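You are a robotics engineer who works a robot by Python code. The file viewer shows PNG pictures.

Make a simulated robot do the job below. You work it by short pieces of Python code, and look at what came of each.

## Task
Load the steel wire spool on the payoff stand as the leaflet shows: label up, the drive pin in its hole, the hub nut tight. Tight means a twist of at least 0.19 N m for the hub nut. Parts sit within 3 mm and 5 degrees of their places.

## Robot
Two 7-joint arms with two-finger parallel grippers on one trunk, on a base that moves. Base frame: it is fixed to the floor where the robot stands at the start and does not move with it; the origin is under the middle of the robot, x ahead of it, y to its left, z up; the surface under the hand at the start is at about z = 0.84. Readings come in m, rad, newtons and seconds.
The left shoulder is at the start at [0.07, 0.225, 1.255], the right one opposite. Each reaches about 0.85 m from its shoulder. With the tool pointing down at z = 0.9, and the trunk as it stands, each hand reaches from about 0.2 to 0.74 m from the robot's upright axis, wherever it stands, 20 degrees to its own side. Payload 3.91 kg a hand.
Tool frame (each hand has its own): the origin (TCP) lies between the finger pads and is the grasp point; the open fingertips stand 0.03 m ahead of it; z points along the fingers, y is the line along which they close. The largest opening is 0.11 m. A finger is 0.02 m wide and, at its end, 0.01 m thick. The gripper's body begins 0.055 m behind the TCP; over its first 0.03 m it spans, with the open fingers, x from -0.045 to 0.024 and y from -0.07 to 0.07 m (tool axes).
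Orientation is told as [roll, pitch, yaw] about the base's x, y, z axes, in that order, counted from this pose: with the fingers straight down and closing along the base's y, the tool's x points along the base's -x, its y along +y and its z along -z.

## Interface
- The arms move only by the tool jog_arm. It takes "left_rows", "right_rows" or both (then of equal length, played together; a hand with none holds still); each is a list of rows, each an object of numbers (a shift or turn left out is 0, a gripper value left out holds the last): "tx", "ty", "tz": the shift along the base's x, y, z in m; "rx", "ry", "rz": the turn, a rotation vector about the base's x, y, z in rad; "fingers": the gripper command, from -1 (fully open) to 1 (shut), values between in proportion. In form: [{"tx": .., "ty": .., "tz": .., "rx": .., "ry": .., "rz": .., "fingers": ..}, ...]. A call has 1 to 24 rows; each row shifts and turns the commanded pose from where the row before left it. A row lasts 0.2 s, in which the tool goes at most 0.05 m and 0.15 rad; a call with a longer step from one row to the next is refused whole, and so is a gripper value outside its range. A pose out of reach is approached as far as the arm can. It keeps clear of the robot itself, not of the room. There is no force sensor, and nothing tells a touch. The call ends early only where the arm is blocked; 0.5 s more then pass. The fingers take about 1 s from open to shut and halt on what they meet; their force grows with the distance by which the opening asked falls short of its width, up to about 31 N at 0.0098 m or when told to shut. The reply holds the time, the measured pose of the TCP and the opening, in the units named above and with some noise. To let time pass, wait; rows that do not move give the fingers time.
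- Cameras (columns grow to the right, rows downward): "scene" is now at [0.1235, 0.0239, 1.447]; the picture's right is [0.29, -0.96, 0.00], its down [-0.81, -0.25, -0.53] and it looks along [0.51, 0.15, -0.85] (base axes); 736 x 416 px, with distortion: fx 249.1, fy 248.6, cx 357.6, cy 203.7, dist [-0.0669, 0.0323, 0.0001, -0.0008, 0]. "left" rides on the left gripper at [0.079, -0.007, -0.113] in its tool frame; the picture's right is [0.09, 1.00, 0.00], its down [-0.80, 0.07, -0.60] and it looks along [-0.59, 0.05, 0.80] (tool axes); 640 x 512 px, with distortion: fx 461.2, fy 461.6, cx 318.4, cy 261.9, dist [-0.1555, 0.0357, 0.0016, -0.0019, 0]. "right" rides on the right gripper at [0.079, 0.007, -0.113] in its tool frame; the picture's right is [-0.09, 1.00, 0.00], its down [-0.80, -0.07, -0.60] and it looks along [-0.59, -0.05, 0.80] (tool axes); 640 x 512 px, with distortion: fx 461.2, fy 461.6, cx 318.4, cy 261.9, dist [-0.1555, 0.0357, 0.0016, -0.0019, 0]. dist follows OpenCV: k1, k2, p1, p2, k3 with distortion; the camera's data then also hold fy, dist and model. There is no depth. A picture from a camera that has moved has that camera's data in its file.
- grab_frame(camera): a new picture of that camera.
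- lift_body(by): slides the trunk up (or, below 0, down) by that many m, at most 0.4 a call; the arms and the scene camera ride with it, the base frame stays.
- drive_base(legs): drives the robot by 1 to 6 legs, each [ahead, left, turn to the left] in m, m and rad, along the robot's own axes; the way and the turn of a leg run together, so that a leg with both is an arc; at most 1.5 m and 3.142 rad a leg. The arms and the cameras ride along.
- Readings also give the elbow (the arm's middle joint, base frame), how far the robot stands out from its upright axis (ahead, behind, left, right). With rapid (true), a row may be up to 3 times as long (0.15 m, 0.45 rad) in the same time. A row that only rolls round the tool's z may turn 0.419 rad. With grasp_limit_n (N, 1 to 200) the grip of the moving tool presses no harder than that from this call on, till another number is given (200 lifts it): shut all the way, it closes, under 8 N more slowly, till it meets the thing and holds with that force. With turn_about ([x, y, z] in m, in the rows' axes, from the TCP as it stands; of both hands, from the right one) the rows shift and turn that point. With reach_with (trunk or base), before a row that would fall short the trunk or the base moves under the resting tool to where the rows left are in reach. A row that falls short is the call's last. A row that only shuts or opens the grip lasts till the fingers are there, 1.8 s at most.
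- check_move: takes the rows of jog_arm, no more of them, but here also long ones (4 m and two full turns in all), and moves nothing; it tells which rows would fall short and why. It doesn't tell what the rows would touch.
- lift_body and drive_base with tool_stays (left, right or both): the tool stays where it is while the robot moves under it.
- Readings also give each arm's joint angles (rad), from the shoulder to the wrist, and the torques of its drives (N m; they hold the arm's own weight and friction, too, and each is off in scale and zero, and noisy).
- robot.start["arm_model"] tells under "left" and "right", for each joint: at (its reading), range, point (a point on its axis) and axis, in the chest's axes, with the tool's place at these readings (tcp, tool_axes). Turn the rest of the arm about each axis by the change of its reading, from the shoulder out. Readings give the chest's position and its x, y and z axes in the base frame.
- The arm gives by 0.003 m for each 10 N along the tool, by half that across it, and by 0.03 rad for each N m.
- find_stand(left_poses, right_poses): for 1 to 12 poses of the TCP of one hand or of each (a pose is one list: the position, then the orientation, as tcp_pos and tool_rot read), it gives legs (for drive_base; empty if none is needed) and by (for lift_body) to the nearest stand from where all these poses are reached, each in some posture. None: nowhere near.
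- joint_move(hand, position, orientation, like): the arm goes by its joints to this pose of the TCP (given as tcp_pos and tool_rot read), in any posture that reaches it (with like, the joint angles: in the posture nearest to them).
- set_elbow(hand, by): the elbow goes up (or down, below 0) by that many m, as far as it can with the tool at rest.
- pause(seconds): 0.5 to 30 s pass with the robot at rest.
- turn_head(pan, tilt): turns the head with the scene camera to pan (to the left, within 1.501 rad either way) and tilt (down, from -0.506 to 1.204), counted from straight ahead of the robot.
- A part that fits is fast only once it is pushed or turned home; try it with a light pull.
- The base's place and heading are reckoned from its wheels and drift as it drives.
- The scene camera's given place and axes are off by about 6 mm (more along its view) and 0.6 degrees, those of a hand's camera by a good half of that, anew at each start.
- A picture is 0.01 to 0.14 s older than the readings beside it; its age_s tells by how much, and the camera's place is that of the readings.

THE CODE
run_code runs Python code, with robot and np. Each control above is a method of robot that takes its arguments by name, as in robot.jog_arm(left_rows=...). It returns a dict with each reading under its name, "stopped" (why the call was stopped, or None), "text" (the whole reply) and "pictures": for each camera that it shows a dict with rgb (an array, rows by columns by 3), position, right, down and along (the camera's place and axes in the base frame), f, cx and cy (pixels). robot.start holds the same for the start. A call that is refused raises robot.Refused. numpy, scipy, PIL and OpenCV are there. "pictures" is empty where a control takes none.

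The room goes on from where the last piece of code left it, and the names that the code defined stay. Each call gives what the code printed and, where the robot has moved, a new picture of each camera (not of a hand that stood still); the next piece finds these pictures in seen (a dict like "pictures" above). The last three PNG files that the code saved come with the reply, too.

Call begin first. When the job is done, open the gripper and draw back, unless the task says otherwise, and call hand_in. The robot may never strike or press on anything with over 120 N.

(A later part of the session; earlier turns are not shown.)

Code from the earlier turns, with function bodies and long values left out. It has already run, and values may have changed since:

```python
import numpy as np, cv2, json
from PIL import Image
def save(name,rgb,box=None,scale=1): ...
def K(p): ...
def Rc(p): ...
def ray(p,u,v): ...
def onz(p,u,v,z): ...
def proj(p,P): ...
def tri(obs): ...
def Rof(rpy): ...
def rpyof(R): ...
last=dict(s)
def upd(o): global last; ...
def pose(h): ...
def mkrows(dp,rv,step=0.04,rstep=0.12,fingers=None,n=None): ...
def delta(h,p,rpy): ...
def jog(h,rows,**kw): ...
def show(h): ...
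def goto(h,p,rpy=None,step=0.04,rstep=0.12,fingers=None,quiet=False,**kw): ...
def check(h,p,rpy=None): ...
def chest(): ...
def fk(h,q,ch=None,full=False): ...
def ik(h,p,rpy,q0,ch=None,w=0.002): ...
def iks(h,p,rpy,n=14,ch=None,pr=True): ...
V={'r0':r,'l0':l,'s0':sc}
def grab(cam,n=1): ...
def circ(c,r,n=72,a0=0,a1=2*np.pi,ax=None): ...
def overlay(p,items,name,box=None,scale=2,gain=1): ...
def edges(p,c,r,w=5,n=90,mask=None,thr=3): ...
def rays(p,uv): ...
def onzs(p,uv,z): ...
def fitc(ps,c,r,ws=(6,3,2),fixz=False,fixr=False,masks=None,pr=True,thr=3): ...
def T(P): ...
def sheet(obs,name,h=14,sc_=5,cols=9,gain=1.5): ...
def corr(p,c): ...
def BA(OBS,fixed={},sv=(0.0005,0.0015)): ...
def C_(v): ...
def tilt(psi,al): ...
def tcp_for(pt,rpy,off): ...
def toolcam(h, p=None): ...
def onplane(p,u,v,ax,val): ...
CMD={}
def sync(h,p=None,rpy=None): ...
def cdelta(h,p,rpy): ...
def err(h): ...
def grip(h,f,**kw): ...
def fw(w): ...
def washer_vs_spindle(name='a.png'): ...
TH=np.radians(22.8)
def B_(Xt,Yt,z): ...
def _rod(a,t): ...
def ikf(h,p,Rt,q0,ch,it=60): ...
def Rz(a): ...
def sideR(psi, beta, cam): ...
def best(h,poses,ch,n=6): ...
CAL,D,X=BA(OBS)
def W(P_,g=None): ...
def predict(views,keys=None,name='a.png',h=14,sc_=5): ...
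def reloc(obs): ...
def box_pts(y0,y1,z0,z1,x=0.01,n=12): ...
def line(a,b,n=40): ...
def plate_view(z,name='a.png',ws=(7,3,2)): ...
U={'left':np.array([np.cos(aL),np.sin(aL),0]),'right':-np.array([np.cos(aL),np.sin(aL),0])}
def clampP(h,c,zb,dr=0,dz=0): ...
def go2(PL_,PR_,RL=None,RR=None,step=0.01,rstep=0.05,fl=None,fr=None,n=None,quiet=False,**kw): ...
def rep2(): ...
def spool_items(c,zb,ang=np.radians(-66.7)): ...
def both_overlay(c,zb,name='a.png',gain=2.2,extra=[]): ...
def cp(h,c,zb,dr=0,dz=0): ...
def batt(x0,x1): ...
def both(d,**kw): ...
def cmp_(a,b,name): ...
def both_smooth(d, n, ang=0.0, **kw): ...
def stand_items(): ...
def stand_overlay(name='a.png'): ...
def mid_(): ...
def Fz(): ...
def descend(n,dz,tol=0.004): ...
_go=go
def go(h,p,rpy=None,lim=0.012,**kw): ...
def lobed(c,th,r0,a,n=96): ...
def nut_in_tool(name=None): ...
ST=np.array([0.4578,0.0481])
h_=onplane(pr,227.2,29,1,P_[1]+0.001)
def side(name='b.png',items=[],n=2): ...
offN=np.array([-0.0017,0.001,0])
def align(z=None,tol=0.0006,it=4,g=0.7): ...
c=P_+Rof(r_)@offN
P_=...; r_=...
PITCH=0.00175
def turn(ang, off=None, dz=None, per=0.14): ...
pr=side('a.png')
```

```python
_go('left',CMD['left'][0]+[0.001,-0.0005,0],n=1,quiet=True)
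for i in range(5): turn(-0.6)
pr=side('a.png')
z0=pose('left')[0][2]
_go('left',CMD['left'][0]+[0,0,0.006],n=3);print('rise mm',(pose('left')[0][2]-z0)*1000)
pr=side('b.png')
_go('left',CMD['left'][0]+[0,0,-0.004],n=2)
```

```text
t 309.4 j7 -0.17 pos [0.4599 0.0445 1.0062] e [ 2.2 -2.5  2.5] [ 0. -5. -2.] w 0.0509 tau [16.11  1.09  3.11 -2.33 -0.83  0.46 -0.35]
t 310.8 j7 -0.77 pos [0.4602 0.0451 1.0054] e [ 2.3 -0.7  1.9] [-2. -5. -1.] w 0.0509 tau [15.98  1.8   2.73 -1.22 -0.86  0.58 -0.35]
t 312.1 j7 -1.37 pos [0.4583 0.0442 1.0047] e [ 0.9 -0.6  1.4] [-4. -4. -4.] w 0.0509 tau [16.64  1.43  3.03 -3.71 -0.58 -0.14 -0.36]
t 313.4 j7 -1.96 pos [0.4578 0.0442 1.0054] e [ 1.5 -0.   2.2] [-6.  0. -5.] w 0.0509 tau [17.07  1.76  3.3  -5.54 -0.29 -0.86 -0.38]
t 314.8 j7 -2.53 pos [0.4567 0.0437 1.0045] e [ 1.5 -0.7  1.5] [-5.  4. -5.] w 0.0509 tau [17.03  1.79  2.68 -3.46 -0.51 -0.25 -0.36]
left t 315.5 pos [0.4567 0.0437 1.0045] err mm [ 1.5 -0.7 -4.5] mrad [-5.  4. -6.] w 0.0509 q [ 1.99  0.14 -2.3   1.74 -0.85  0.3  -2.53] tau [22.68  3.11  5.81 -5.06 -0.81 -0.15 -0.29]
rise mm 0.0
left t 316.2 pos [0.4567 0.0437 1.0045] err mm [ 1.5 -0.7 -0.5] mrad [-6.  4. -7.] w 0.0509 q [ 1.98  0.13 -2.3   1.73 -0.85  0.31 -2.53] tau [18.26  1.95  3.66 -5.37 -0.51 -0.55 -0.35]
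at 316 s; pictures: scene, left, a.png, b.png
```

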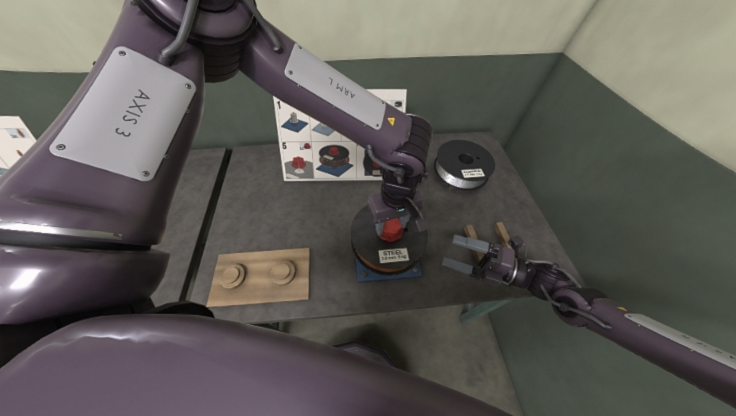

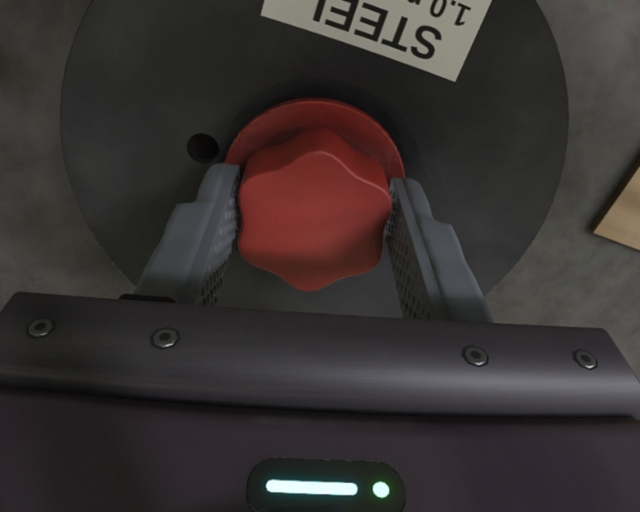

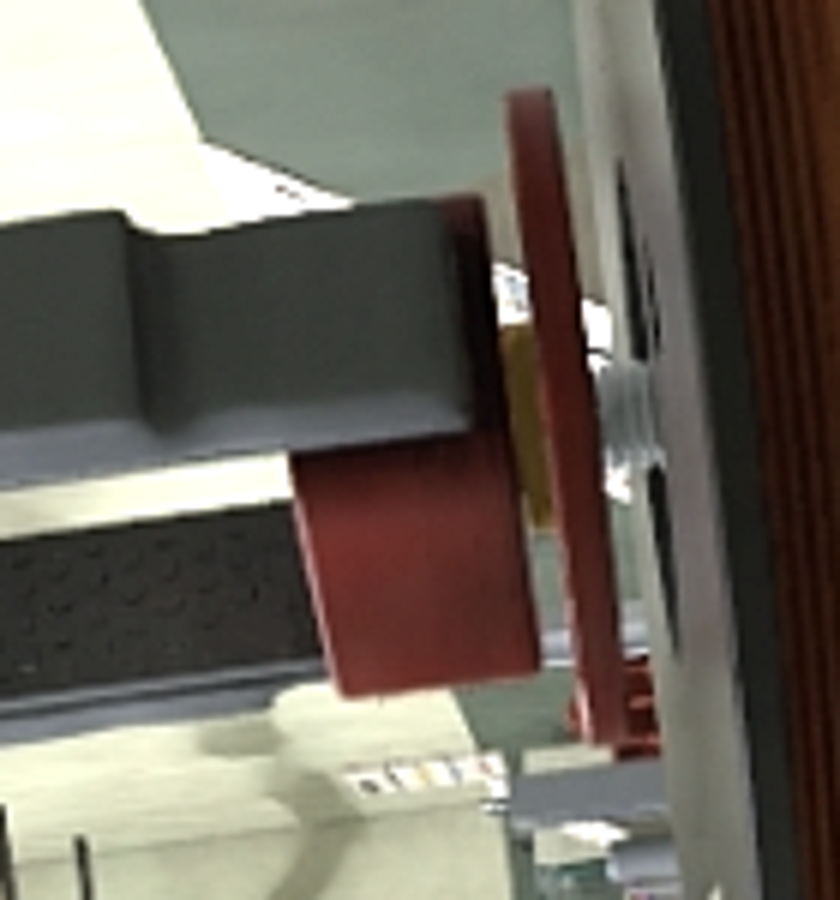

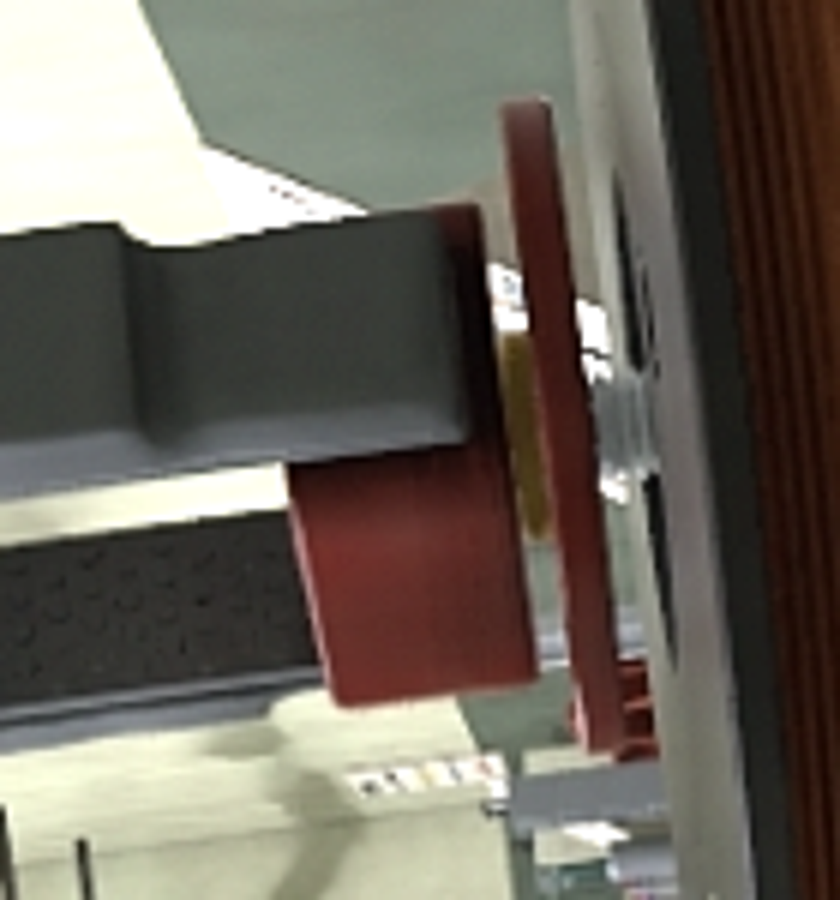

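```python
ST=np.array([0.4578,0.0462]);offN=np.zeros(3)
ZN=1.0045
def regrip(z,force,back=5.236):
    jog('left',[{'fingers':fw(0.072)}],grasp_limit_n=200)
    n=int(np.ceil(back/0.38));o=jog('left',[{'rz':back/n}]*n);CMD['left']=(CMD['left'][0],Rz(back)@CMD['left'][1])
    if o['stopped'] or np.linalg.norm(err('left')[1])>0.08: raise RuntimeError('fell short')
    for i in range(3):
        d=np.r_[ST,z]-pose('left')[0]
        if np.linalg.norm(d)<0.001: break
        _go('left',CMD['left'][0]+0.6*d,n=1,quiet=True)
    o=jog('left',[{'fingers':1}],grasp_limit_n=force)
    print('regrip j7 %.2f'%o['left_joint angles'][6],pose('left')[0],'e',np.round(err('left')[0]*1000,1),'w',o['left_width'],'tau7',o['left_joint torques'][6])
def stroke(total=5.236,chunks=6,lim=-0.47):
    for i in range(chunks):
        o=turn(-total/chunks)
        if o['left_joint torques'][6]<lim: print('resistance');return i+1
    return 0
for k in range(3):
    regrip(ZN,9)
    r_=stroke();ZN-=PITCH*5.236/6.283
    pr=side('abc'[k]+'.png')
    if r_: break
```

```text
regrip j7 2.51 [0.4582 0.0464 1.0057] e [2.6 0.  2.3] w 0.0517 tau7 -0.27
t 325.7 j7 1.71 pos [0.4581 0.0464 1.0055] e [2.5 0.  2.3] [ 5.  2. -1.] w 0.0517 tau [17.94  0.42  5.63 -1.86  0.19  0.09 -0.37]
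t 327.5 j7 0.90 pos [0.4581 0.0465 1.0052] e [2.5 0.1 2.3] [ 2. -2. -2.] w 0.0517 tau [18.77  1.55  5.03 -2.26 -0.48  0.4  -0.32]
t 329.2 j7 0.06 pos [0.459  0.0451 1.0034] e [ 3.4 -1.3  0.7] [ 0. -3. -2.] w 0.0517 tau [18.41  2.05  4.52 -2.35 -0.43  0.42 -0.34]
t 331.4 j7 -0.82 pos [0.4591 0.045  1.0033] e [ 3.5 -1.4  0.8] [ 2.  1. -6.] w 0.0517 tau [20.11  1.72  6.5  -3.45  0.11  0.21 -0.23]
t 333.2 j7 -1.68 pos [0.459  0.0451 1.0036] e [ 3.4 -1.3  1.4] [-6.  3. -1.] w 0.0517 tau [20.16  1.83  5.14 -3.45 -0.38  0.24 -0.33]
t 334.9 j7 -2.53 pos [0.4591 0.0453 1.0038] e [ 3.5 -1.1  1.8] [-3.  7. -1.] w 0.0517 tau [19.93  1.8   4.35 -3.98 -0.73  0.47 -0.36]
regrip j7 2.50 [0.4575 0.0457 1.0023] e [1.7 0.3 2.6] w 0.0518 tau7 -0.29
t 345.4 j7 1.68 pos [0.4577 0.0459 1.0021] e [1.9 0.5 2.6] [ 7. -2. -1.] w 0.0518 tau [18.25  0.63  5.73 -0.32 -0.47  0.99 -0.34]
t 347.2 j7 0.87 pos [0.458  0.0459 1.0018] e [2.2 0.5 2.6] [ 7. -4. -5.] w 0.0518 tau [17.96  0.42  6.23 -1.02  0.4   0.62 -0.35]
t 348.9 j7 0.06 pos [0.458  0.0459 1.0021] e [2.2 0.5 3.1] [ 3. -7. -2.] w 0.0518 tau [17.01  1.38  4.49 -1.6  -0.19  0.48 -0.33]
t 350.6 j7 -0.82 pos [0.4578 0.0457 1.002 ] e [2.  0.3 3.3] [-1. -5.  1.] w 0.0518 tau [17.6   0.66  5.38 -2.05 -0.21  0.88 -0.35]
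t 352.3 j7 -1.67 pos [0.4576 0.0457 1.0018] e [1.8 0.3 3.3] [-3. -2.  2.] w 0.0518 tau [18.14  1.01  4.67 -1.65 -0.33  0.79 -0.35]
t 354.0 j7 -2.52 pos [0.4582 0.0451 1.    ] e [ 2.4 -0.3  1.7] [-4.  2.  2.] w 0.0518 tau [18.4   1.7   4.04 -2.64 -0.48  0.47 -0.32]
regrip j7 2.51 [0.4571 0.0468 1.0021] e [1.3 1.4 3.8] w 0.0518 tau7 -0.28
t 361.9 j7 1.68 pos [0.4578 0.0468 1.0024] e [2.  1.4 4.4] [6. 5. 1.] w 0.0518 tau [19.18  1.45  6.67 -2.59  0.05 -0.24 -0.27]
t 363.7 j7 0.87 pos [0.4581 0.0462 1.0022] e [2.3 0.8 4.4] [ 5. -2.  1.] w 0.0518 tau [17.24 -0.2   6.08 -0.91  0.5   0.9  -0.35]
t 365.4 j7 0.06 pos [0.4594 0.046  1.0027] e [3.6 0.6 5.2] [ 3. -5.  3.] w 0.0518 tau [16.15  0.25  4.87 -0.16  0.12  1.3  -0.36]
t 367.2 j7 -0.81 pos [0.459  0.0455 1.0026] e [3.2 0.1 5.3] [-5. -8.  1.] w 0.0518 tau [17.03  1.67  4.48 -1.31 -0.58  0.83 -0.35]
t 369.0 j7 -1.69 pos [0.4583 0.0448 1.0013] e [ 2.5 -0.6  4.3] [-8. -1. -1.] w 0.0518 tau [18.2   1.89  4.22 -1.97 -0.63  0.46 -0.34]
t 370.8 j7 -2.55 pos [0.4581 0.0451 1.0011] e [ 2.3 -0.3  4.3] [-6.  8.  5.] w 0.0518 tau [18.73  1.72  3.82 -2.61 -0.85  0.43 -0.35]
at 371 s; pictures: scene, left, a.png, b.png, c.png
```

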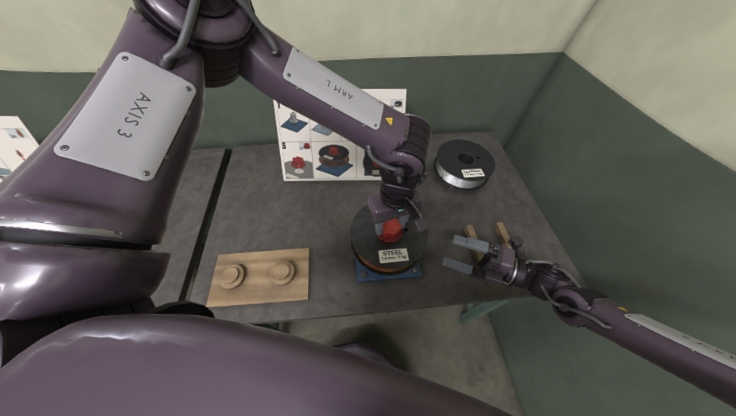

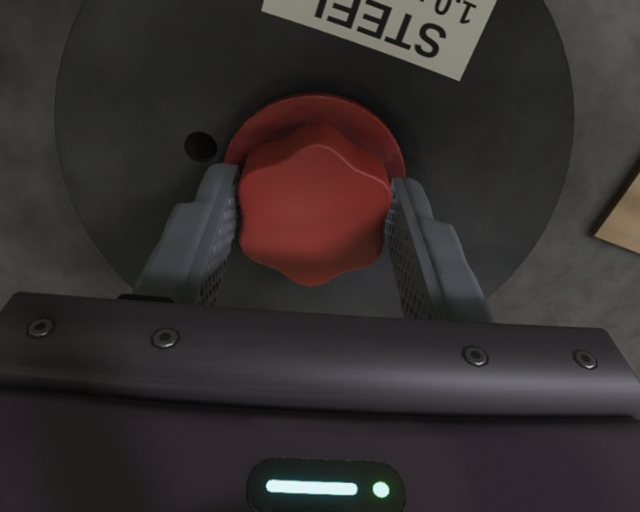

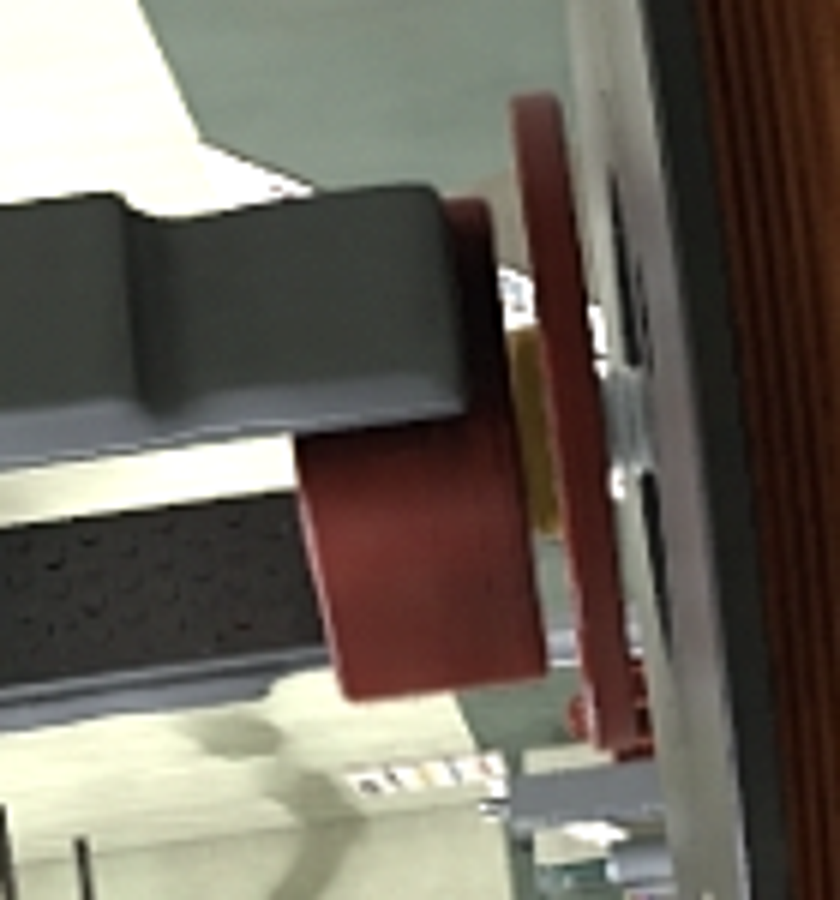

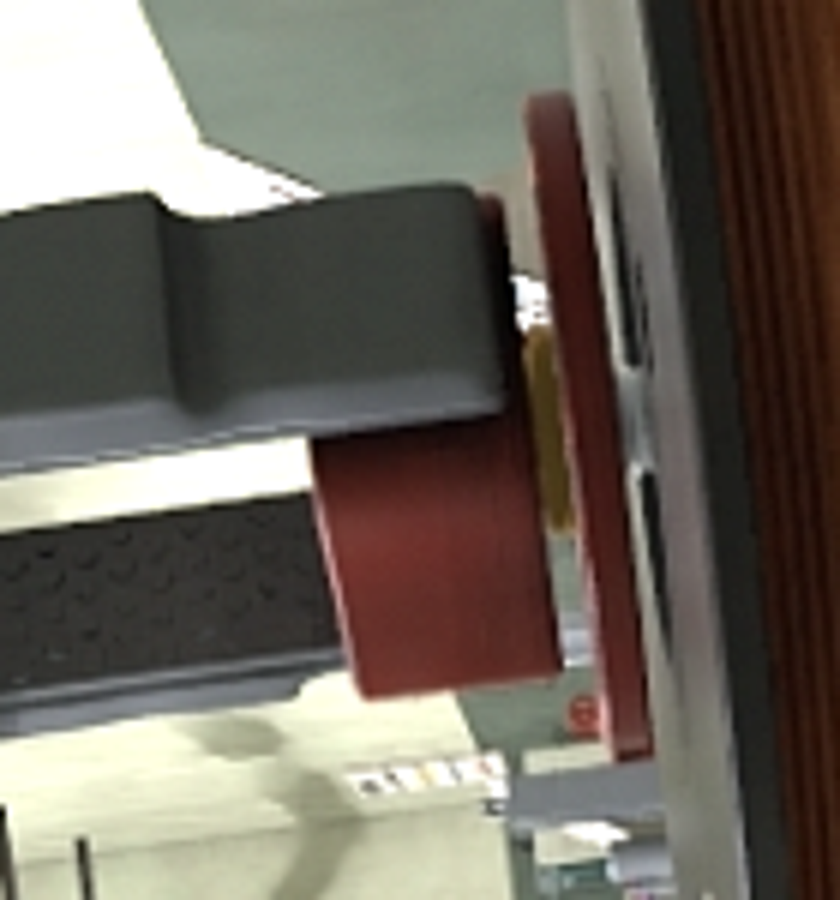

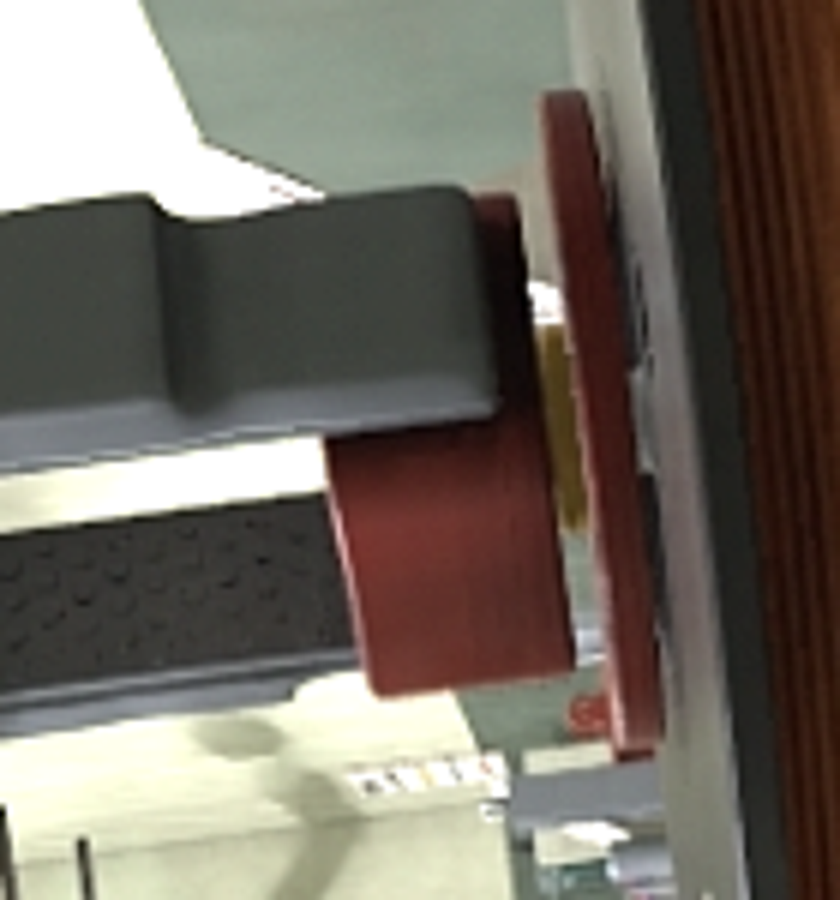

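```python
for k in range(2):
    regrip(ZN,9)
    r_=stroke(chunks=12 if k==0 else 19,lim=-0.45)
    if r_: break
    ZN-=PITCH*5.236/6.283
    pr=side('a.png')
pr=side('b.png')
```

```text
regrip j7 2.51 [0.4577 0.0447 1.0017] e [ 2.7 -0.9  7.4] w 0.0517 tau7 -0.26
t 380.2 j7 2.11 pos [0.4579 0.046  0.9999] e [2.9 0.4 5.8] [7. 1. 6.] w 0.0517 tau [17.16 -0.54  6.24  0.34  0.4   0.89 -0.34]
t 381.2 j7 1.71 pos [0.458  0.0462 0.9998] e [3.  0.6 5.8] [ 3. -2.  9.] w 0.0517 tau [15.68 -0.27  4.83 -0.02 -0.23  1.15 -0.33]
t 382.4 j7 1.30 pos [0.4581 0.0463 0.9997] e [3.1 0.7 5.8] [ 1. -4.  8.] w 0.0517 tau [15.99 -0.36  5.19  0.5  -0.16  1.64 -0.34]
t 383.6 j7 0.89 pos [0.4583 0.0462 0.9995] e [3.3 0.6 5.7] [ 1. -6.  3.] w 0.0517 tau [14.9  -0.19  4.68  0.01 -0.1   1.29 -0.32]
t 384.7 j7 0.51 pos [0.4584 0.0461 0.9994] e [3.4 0.5 5.7] [-0. -7.  8.] w 0.0517 tau [15.71  0.81  4.57  0.09  0.    1.29 -0.35]
t 385.8 j7 0.07 pos [0.4581 0.0463 1.0002] e [3.1 0.7 6.7] [ 1. -6.  4.] w 0.0517 tau [16.53  0.43  4.94 -0.96  0.25  0.93 -0.34]
t 387.0 j7 -0.36 pos [0.458  0.0462 1.0001] e [3.  0.6 6.7] [-3. -5.  1.] w 0.0517 tau [16.49  0.58  4.44 -0.82 -0.08  1.09 -0.36]
t 388.1 j7 -0.82 pos [0.4579 0.0461 1.    ] e [2.9 0.5 6.7] [-3. -5.  1.] w 0.0517 tau [16.48  0.43  4.54 -1.26 -0.17  1.2  -0.34]
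t 389.3 j7 -1.24 pos [0.4565 0.0477 1.0001] e [1.5 2.1 6.9] [-2. -4. 13.] w 0.051 tau [16.33 -0.24  5.58 -1.56  0.8   0.96 -0.46]
resistance
at 389 s; pictures: scene, left, b.png
```

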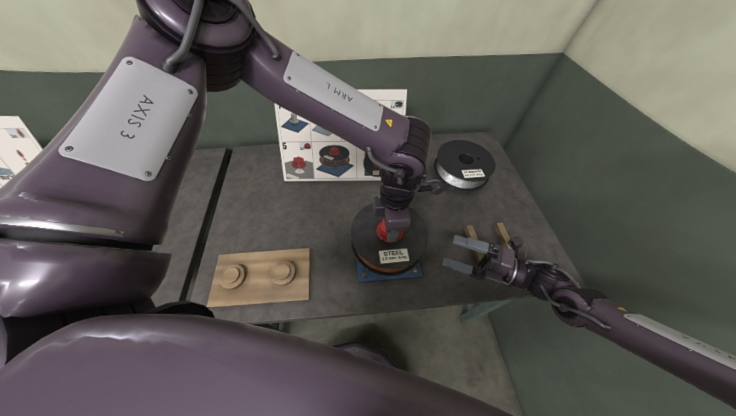

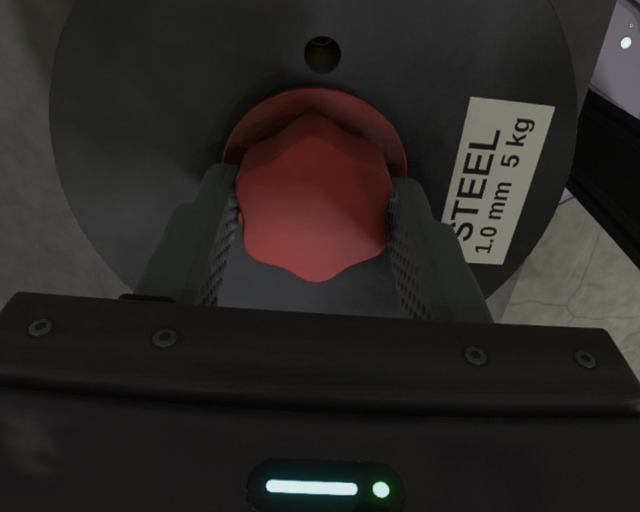

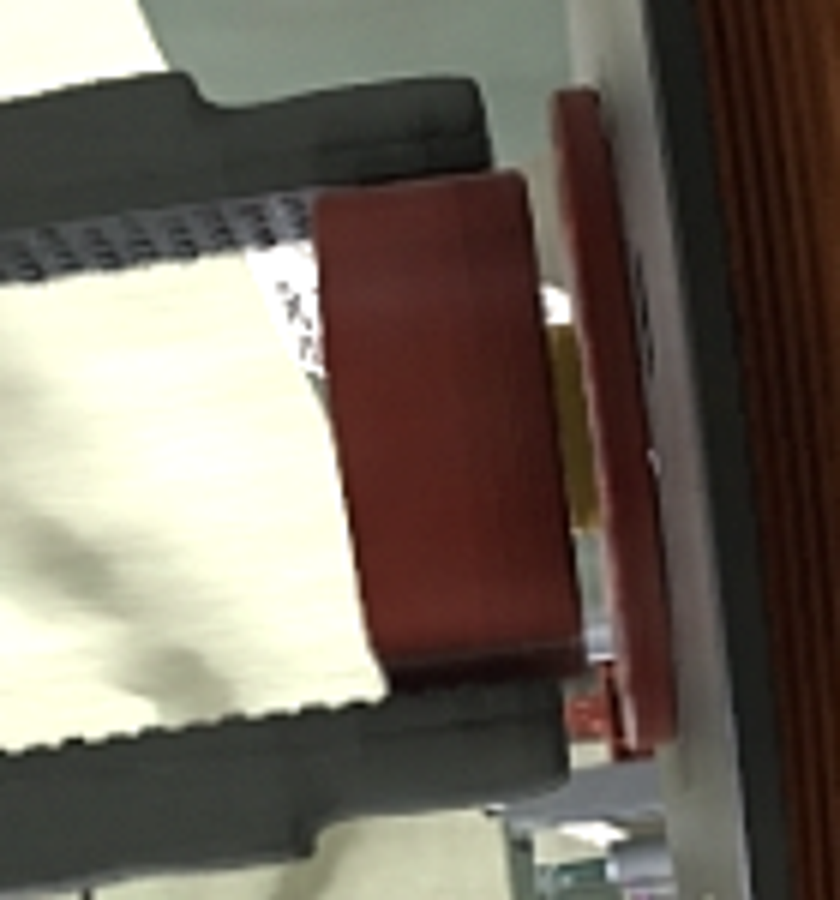

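```python
def tau7(n=6):
    v=[]
    for i in range(n):
        o=jog('left',[{'tx':0.}]);v.append(o['left_joint torques'][6])
    return float(np.mean(v))
print('held',tau7())
jog('left',[{'fingers':fw(0.072)}],grasp_limit_n=200)
_go('left',CMD['left'][0]+[0,0,0.002],n=1)
turn(1.047+0.14+0.15,dz=0);print('after ccw',tau7())
for i in range(3):
    turn(-0.05,dz=0);print('idle cw',tau7())
for i in range(3):
    d=np.r_[ST,0.9985]-pose('left')[0];print(d)
    if np.linalg.norm(d)<0.0012: break
    _go('left',CMD['left'][0]+0.6*d,n=1,quiet=True)
pr=side('a.png',n=4);V['l27']=grab('left',2)
```

```text
held -0.4266666666666667
left t 392.7 pos [0.4563 0.0464 1.0027] err mm [1.3 0.8 7.5] mrad [-5. -2.  7.] w 0.0722 q [ 1.94  0.16 -2.25  1.72 -0.91  0.27 -1.24] tau [16.32  0.87  4.85 -2.98 -0.08  0.01 -0.25]
t 395.2 j7 -0.02 pos [0.456  0.0467 1.0028] e [1.  1.1 7.6] [ 3. -5.  4.] w 0.0722 tau [16.39  0.36  5.29 -1.94  0.04  0.07 -0.26]
after ccw -0.30333333333333334
t 397.7 j7 -0.06 pos [0.4545 0.0465 1.0023] e [-0.5  0.9  7.1] [ 1. -3.  9.] w 0.0722 tau [16.55  0.16  5.18 -2.13  0.07  0.12 -0.32]
idle cw -0.2983333333333334
t 400.2 j7 -0.11 pos [0.4569 0.0466 1.0014] e [1.9 1.  6.2] [ 2. -2.  6.] w 0.0722 tau [17.52  0.5   5.71 -1.63 -0.12  0.07 -0.27]
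idle cw -0.29000000000000004
t 402.6 j7 -0.16 pos [0.458  0.0451 1.0023] e [ 3.  -0.5  7.1] [4. 1. 1.] w 0.0722 tau [17.57  0.47  5.23 -2.05 -0.01  0.13 -0.34]
idle cw -0.2883333333333334
[-0.0002  0.001  -0.0038]
[ 0.0011 -0.0018 -0.002 ]
[ 0.0004 -0.0007  0.0004]
at 405 s; pictures: scene, left, a.png
```

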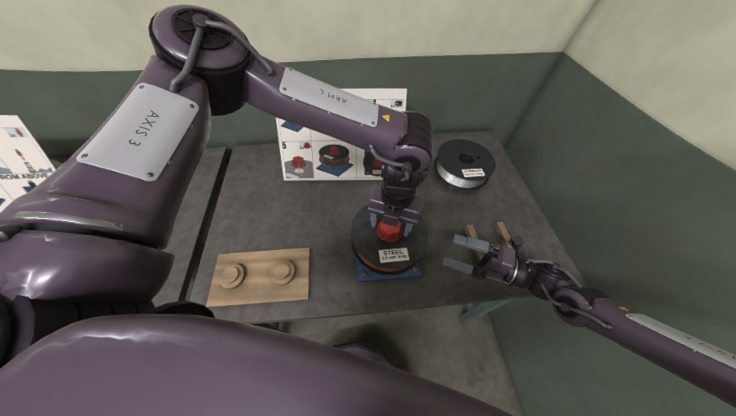

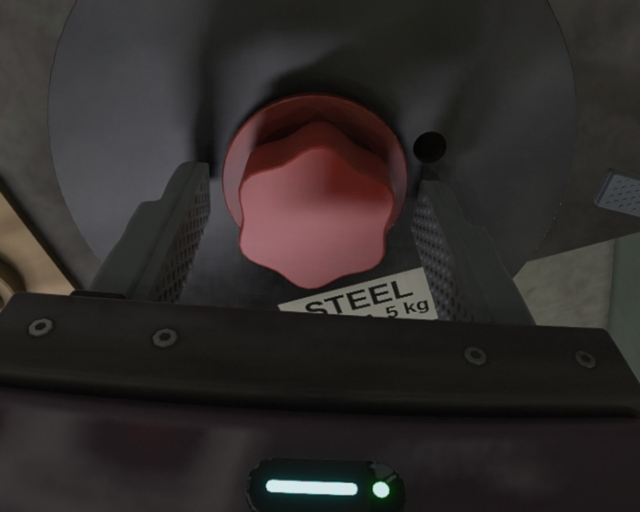

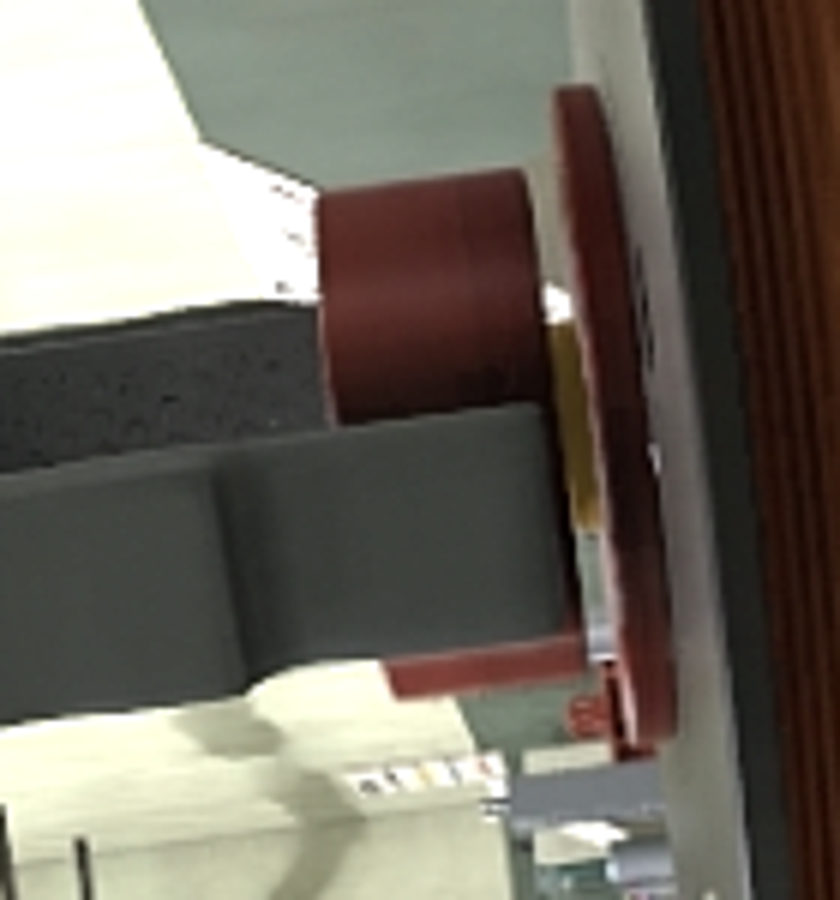

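```python
o=jog('left',[{'fingers':1}],grasp_limit_n=200);print(o['left_width'],tau7(3))
T0=-0.293;y0=pose('left')[1][2];log=[]
for i in range(24):
    tw=log[-1][1] if log else 0
    st_=0.04 if tw<0.2 else 0.015
    o=jog('left',[{'rz':-st_}]);CMD['left']=(CMD['left'][0],Rz(-st_)@CMD['left'][1])
    tw=T0-tau7(3);dy=(pose('left')[1][2]-y0+np.pi)%(2*np.pi)-np.pi
    log.append((dy,tw));print('turned %.3f twist %.2f w %.4f z %.4f'%(dy,tw,last['left_width'],pose('left')[0][2]))
    if tw>0.38: break
pr=side('a.png',n=4);V['l28']=grab('left',2)
```

```text
0.0511 -0.3133333333333333
turned -0.026 twist 0.21 w 0.0511 z 0.9985
turned -0.044 twist 0.22 w 0.0511 z 0.9985
turned -0.060 twist 0.25 w 0.0511 z 0.9985
turned -0.070 twist 0.22 w 0.0511 z 0.9985
turned -0.087 twist 0.23 w 0.0511 z 0.9985
turned -0.104 twist 0.25 w 0.0511 z 0.9985
turned -0.118 twist 0.25 w 0.0511 z 0.9985
turned -0.133 twist 0.26 w 0.0511 z 0.9985
turned -0.146 twist 0.27 w 0.0511 z 0.9985
turned -0.161 twist 0.24 w 0.0511 z 0.9984
turned -0.179 twist 0.26 w 0.0511 z 0.9984
turned -0.191 twist 0.30 w 0.0511 z 0.9984
turned -0.206 twist 0.26 w 0.0511 z 0.9984
turned -0.219 twist 0.26 w 0.0511 z 0.9984
turned -0.239 twist 0.25 w 0.0511 z 0.9984
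turned -0.250 twist 0.39 w 0.0511 z 0.9984
at 430 s; pictures: scene, left, a.png
```

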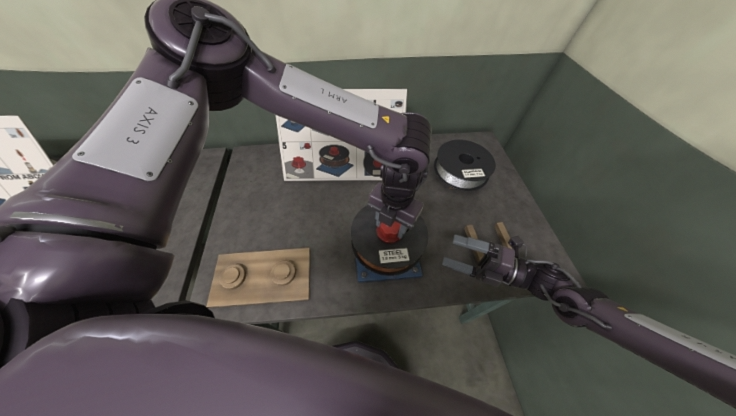

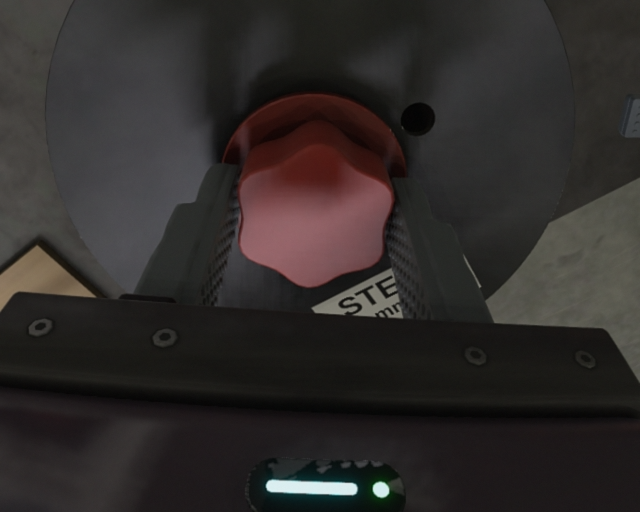

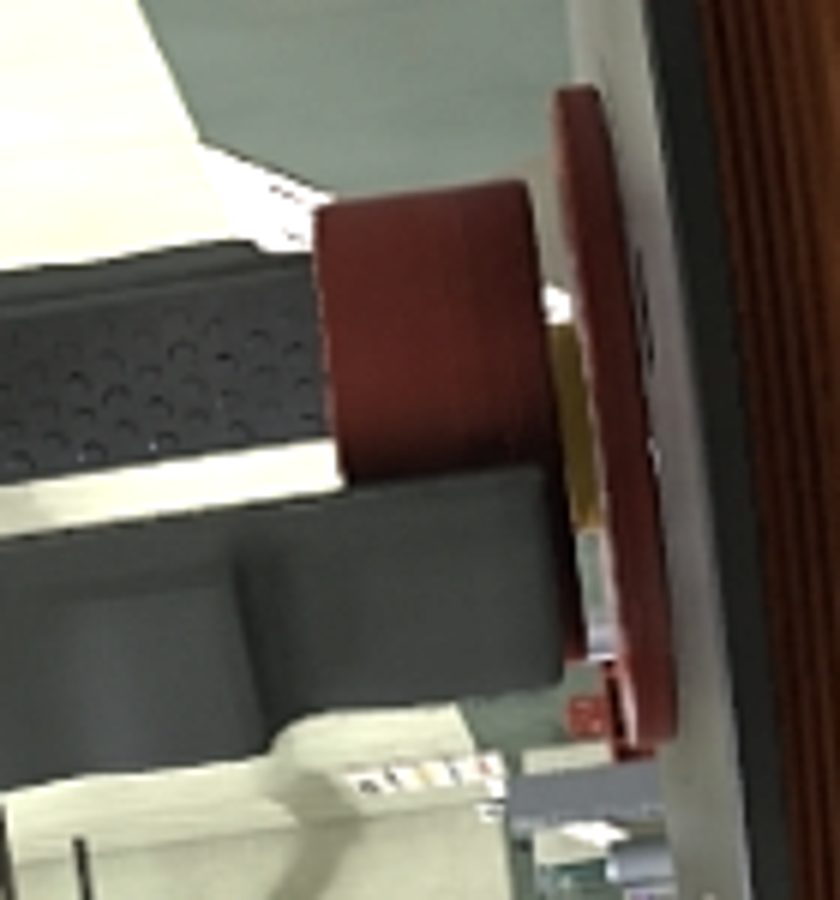

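```python
print('hold',T0-tau7(6))
for i in range(6):
    st_=0.008
    o=jog('left',[{'rz':-st_}]);CMD['left']=(CMD['left'][0],Rz(-st_)@CMD['left'][1])
    tw=T0-tau7(4);dy=(pose('left')[1][2]-y0+np.pi)%(2*np.pi)-np.pi
    print('turned %.3f twist %.2f w %.4f z %.4f'%(dy,tw,last['left_width'],pose('left')[0][2]))
    if tw>0.48: break
V['l29']=grab('left',2)
ims=[cv2.resize(V[v]['rgb'][70:310,200:450],None,fx=2.4,fy=2.4,interpolation=cv2.INTER_CUBIC) for v in ['l27','l28','l29']]
Image.fromarray(np.hstack(ims)).save('a.png')
```

```text
hold 0.36033333333333334
turned -0.254 twist 0.44 w 0.0511 z 0.9984
turned -0.258 twist 0.57 w 0.0511 z 0.9984
at 435 s; pictures: scene, a.png
```

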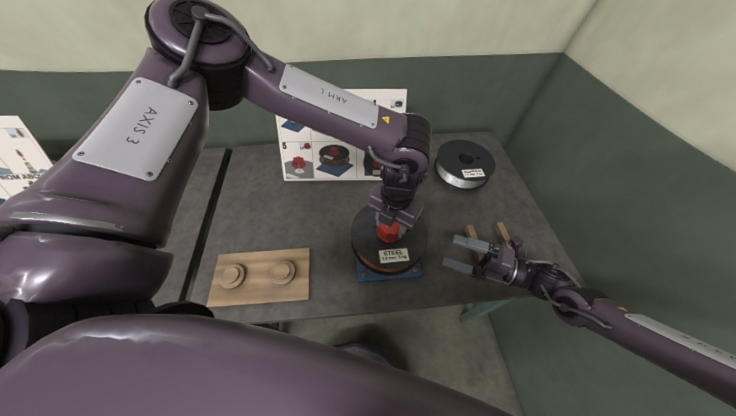

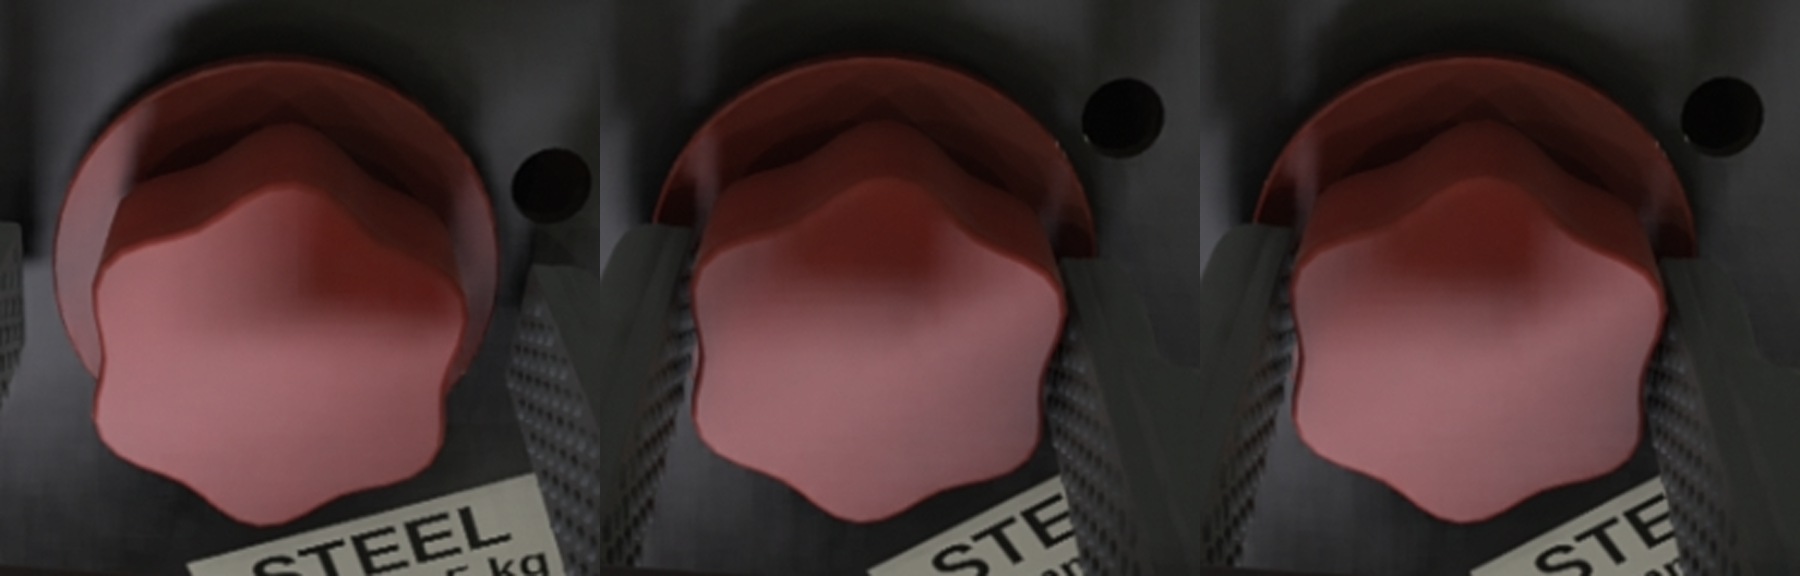

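```python
o=jog('left',[{'fingers':-1}]);print(o['left_width']);sync('left')
go('left',pose('left')[0]+[0,0,0.07],step=0.015)
V['l30']=grab('left',3);p=corr(V['l30'],CAL['l']);save('a.png',p['rgb'],(120,0,520,320),2.5)
so6=fitc([p],[0.4575,0.048,0.957],0.1,ws=(8,3,2),fixr=True);nf=fitc([p],[0.4578,0.047,0.963],0.0335,ws=(6,3,2),fixr=True)
g=cv2.GaussianBlur(p['rgb'].mean(2),(0,0),3);u0,v0=proj(p,[0.4751,0.0066,0.957])[0].astype(int);sub=g[v0-25:v0+25,u0-25:u0+25];v1,u1=np.unravel_index(sub.argmin(),sub.shape)
sh6=fitc([p],onz(p,u0-25+u1,v0-25+v1,so6[2]),0.006,ws=(6,3,2),fixz=True,fixr=True);d=sh6[:2]-so6[:2];print('hole dir in table frame',np.degrees(np.arctan2(d[1],d[0])-TH))
pr=side('b.png',n=4)
go('right',CMD['right'][0]+U['right']*0.03,step=0.015)
go('right',CMD['right'][0]+[0,0,0.17],step=0.03)
go('left',[0.42,0.30,1.12],step=0.035,lim=0.03)
o=upd(robot.pause(seconds=1.5))
ps=grab('scene',3);save('c.png',ps['rgb'],(170,70,600,330),3)
```

```text
0.1095
left t 437.6 pos [0.457 0.046 1.069] err mm [-0.4 -0.6  0.8] mrad [ 0. -0.  2.] w 0.1095 q [ 1.95  0.28 -2.02  1.75 -1.16  0.29 -0.41] tau [16.09  0.8   5.3  -3.2   0.    0.15 -0.34]
fit [0.4574 0.0481 0.9568 0.1   ] n [55] med res mm 0.21
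fit [0.4594 0.0466 0.965  0.0335] n [65] med res mm 0.11
fit [0.4755 0.0066 0.9568 0.006 ] n [90] med res mm 0.11
hole dir in table frame -89.19655185050323
right t 439.3 pos [ 0.4389 -0.1639  0.9696] err mm [ 0.2 -1.   1.6] mrad [1. 3. 4.] w 0.11 q [ 0.95  1.1  -1.83  1.51  0.25  1.03 -0.62] tau [10.46  5.21  9.05  3.91  1.18  0.46 -0.03]
right t 441.0 pos [ 0.4381 -0.1623  1.1393] err mm [-0.6  0.6  1.3] mrad [-0.  3.  4.] w 0.11 q [ 1.23  1.42 -1.7   1.94 -0.04  0.94 -0.49] tau [ 8.21  2.43 11.56  2.83  1.46  0.51  0.02]
left t 443.1 pos [0.422  0.2993 1.1205] err mm [ 2.  -0.7  0.5] mrad [ 5. -0.  0.] w 0.1095 q [ 2.28  1.05 -2.25  2.05 -1.38  0.28 -0.95] tau [11.64 -3.92  5.66 -2.45 -0.04  0.02 -0.27]
at 445 s; pictures: scene, right, left, a.png, b.png, c.png
```

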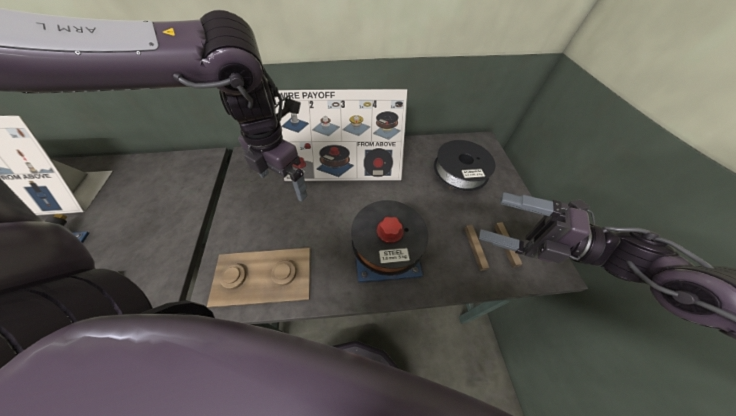

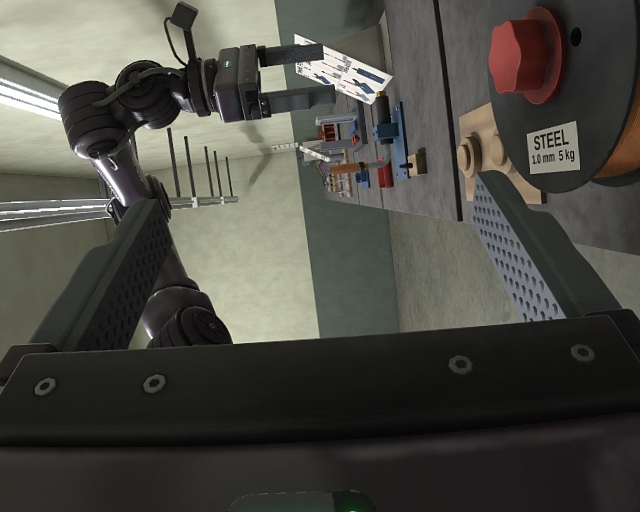

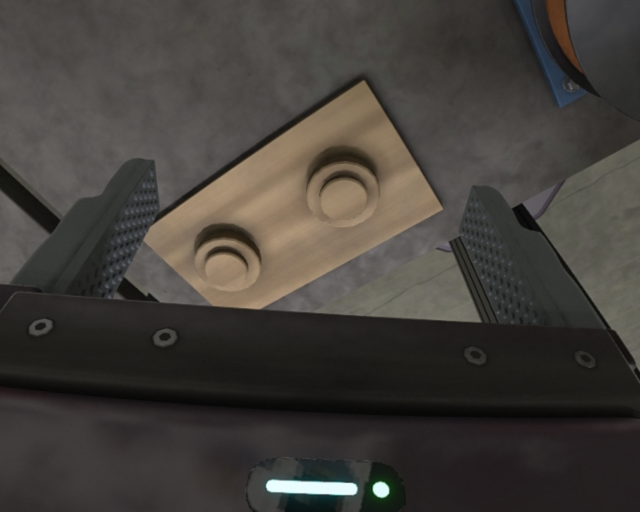

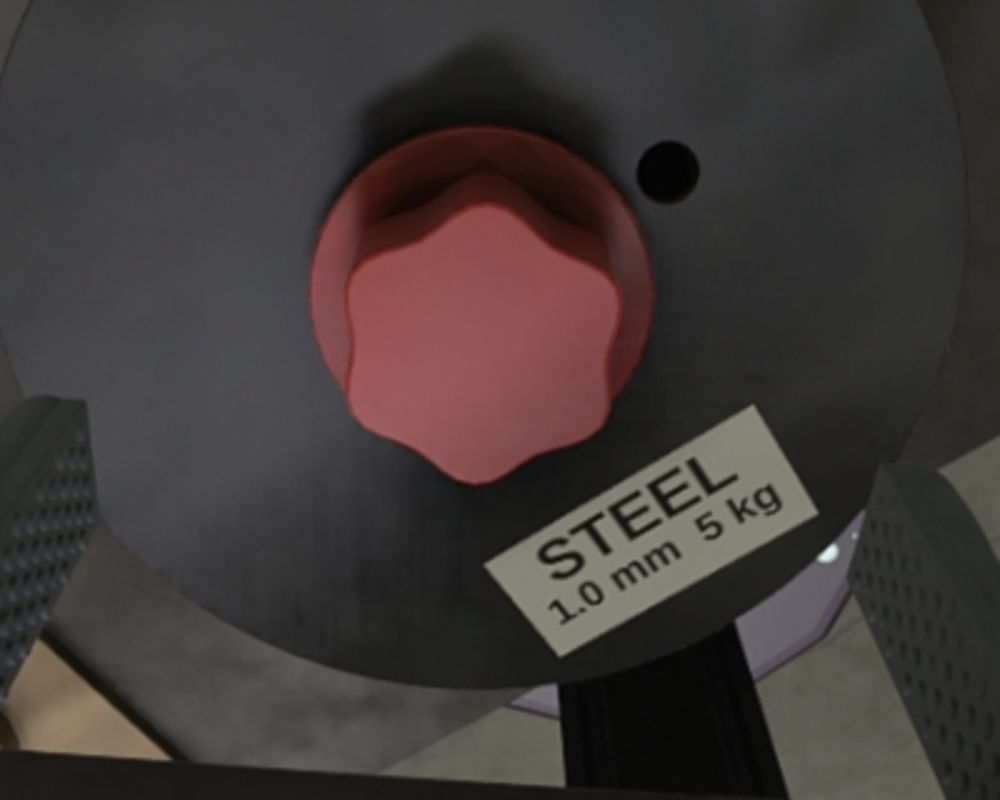

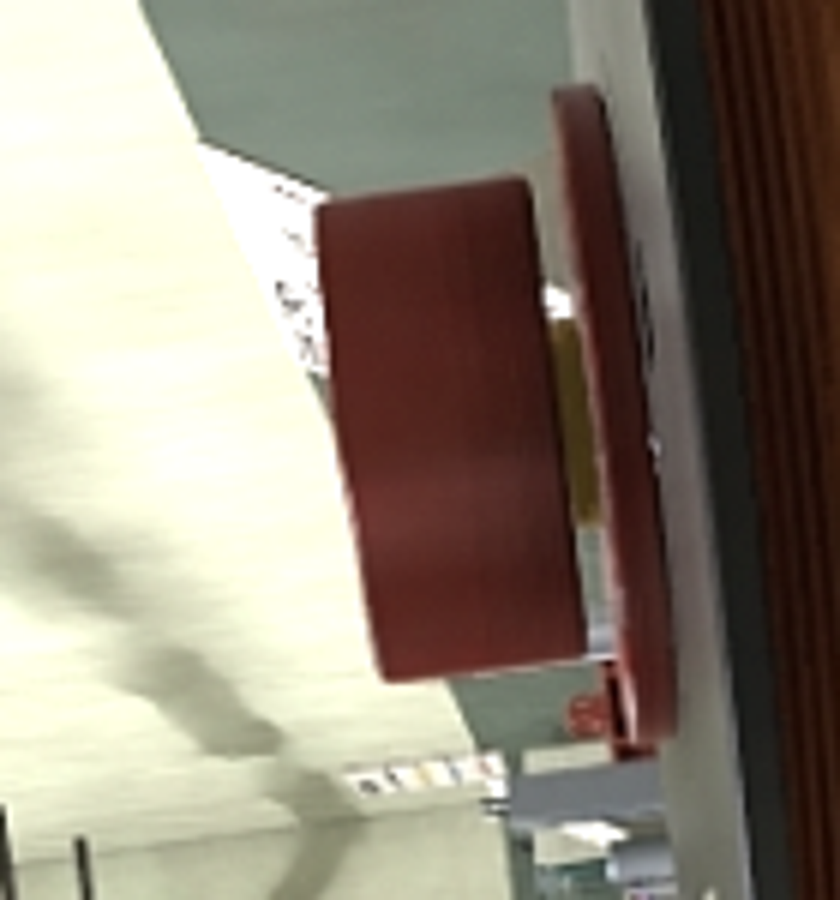

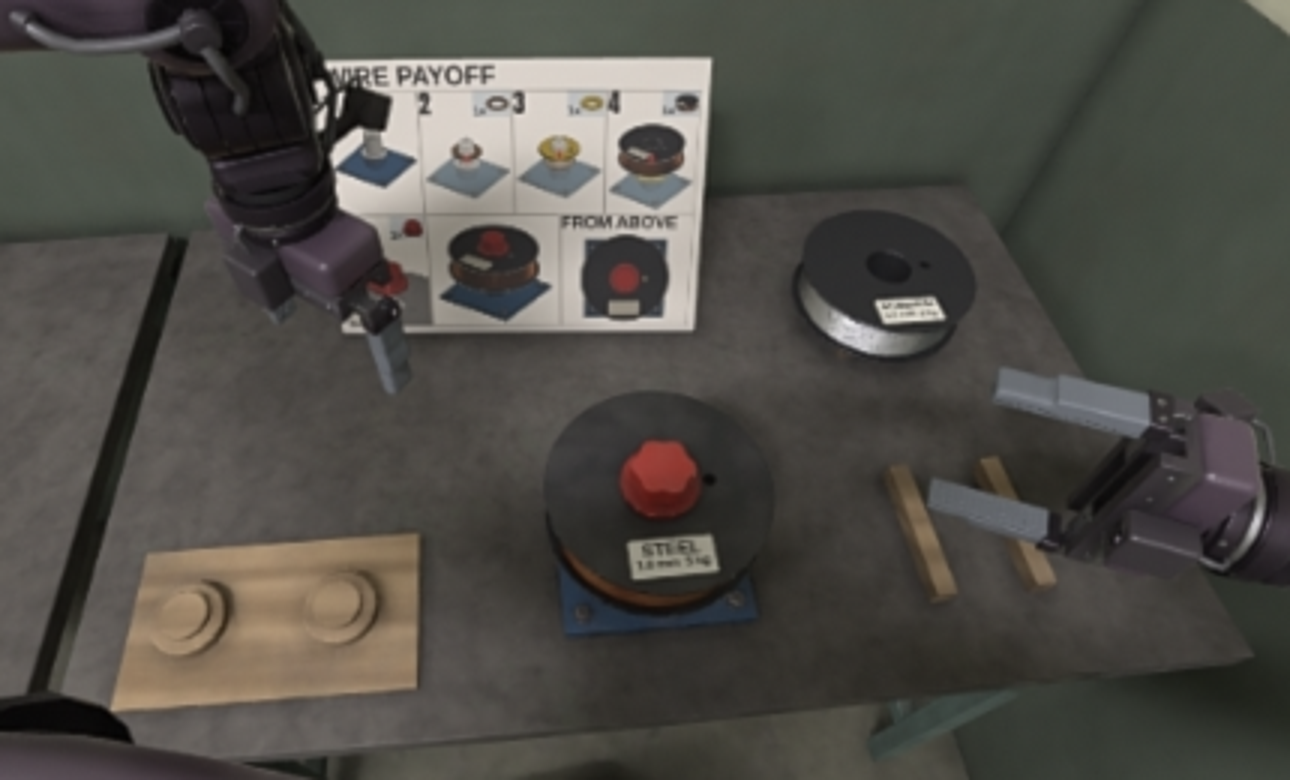

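Request:
hand_in()

```text
Handed in.
```

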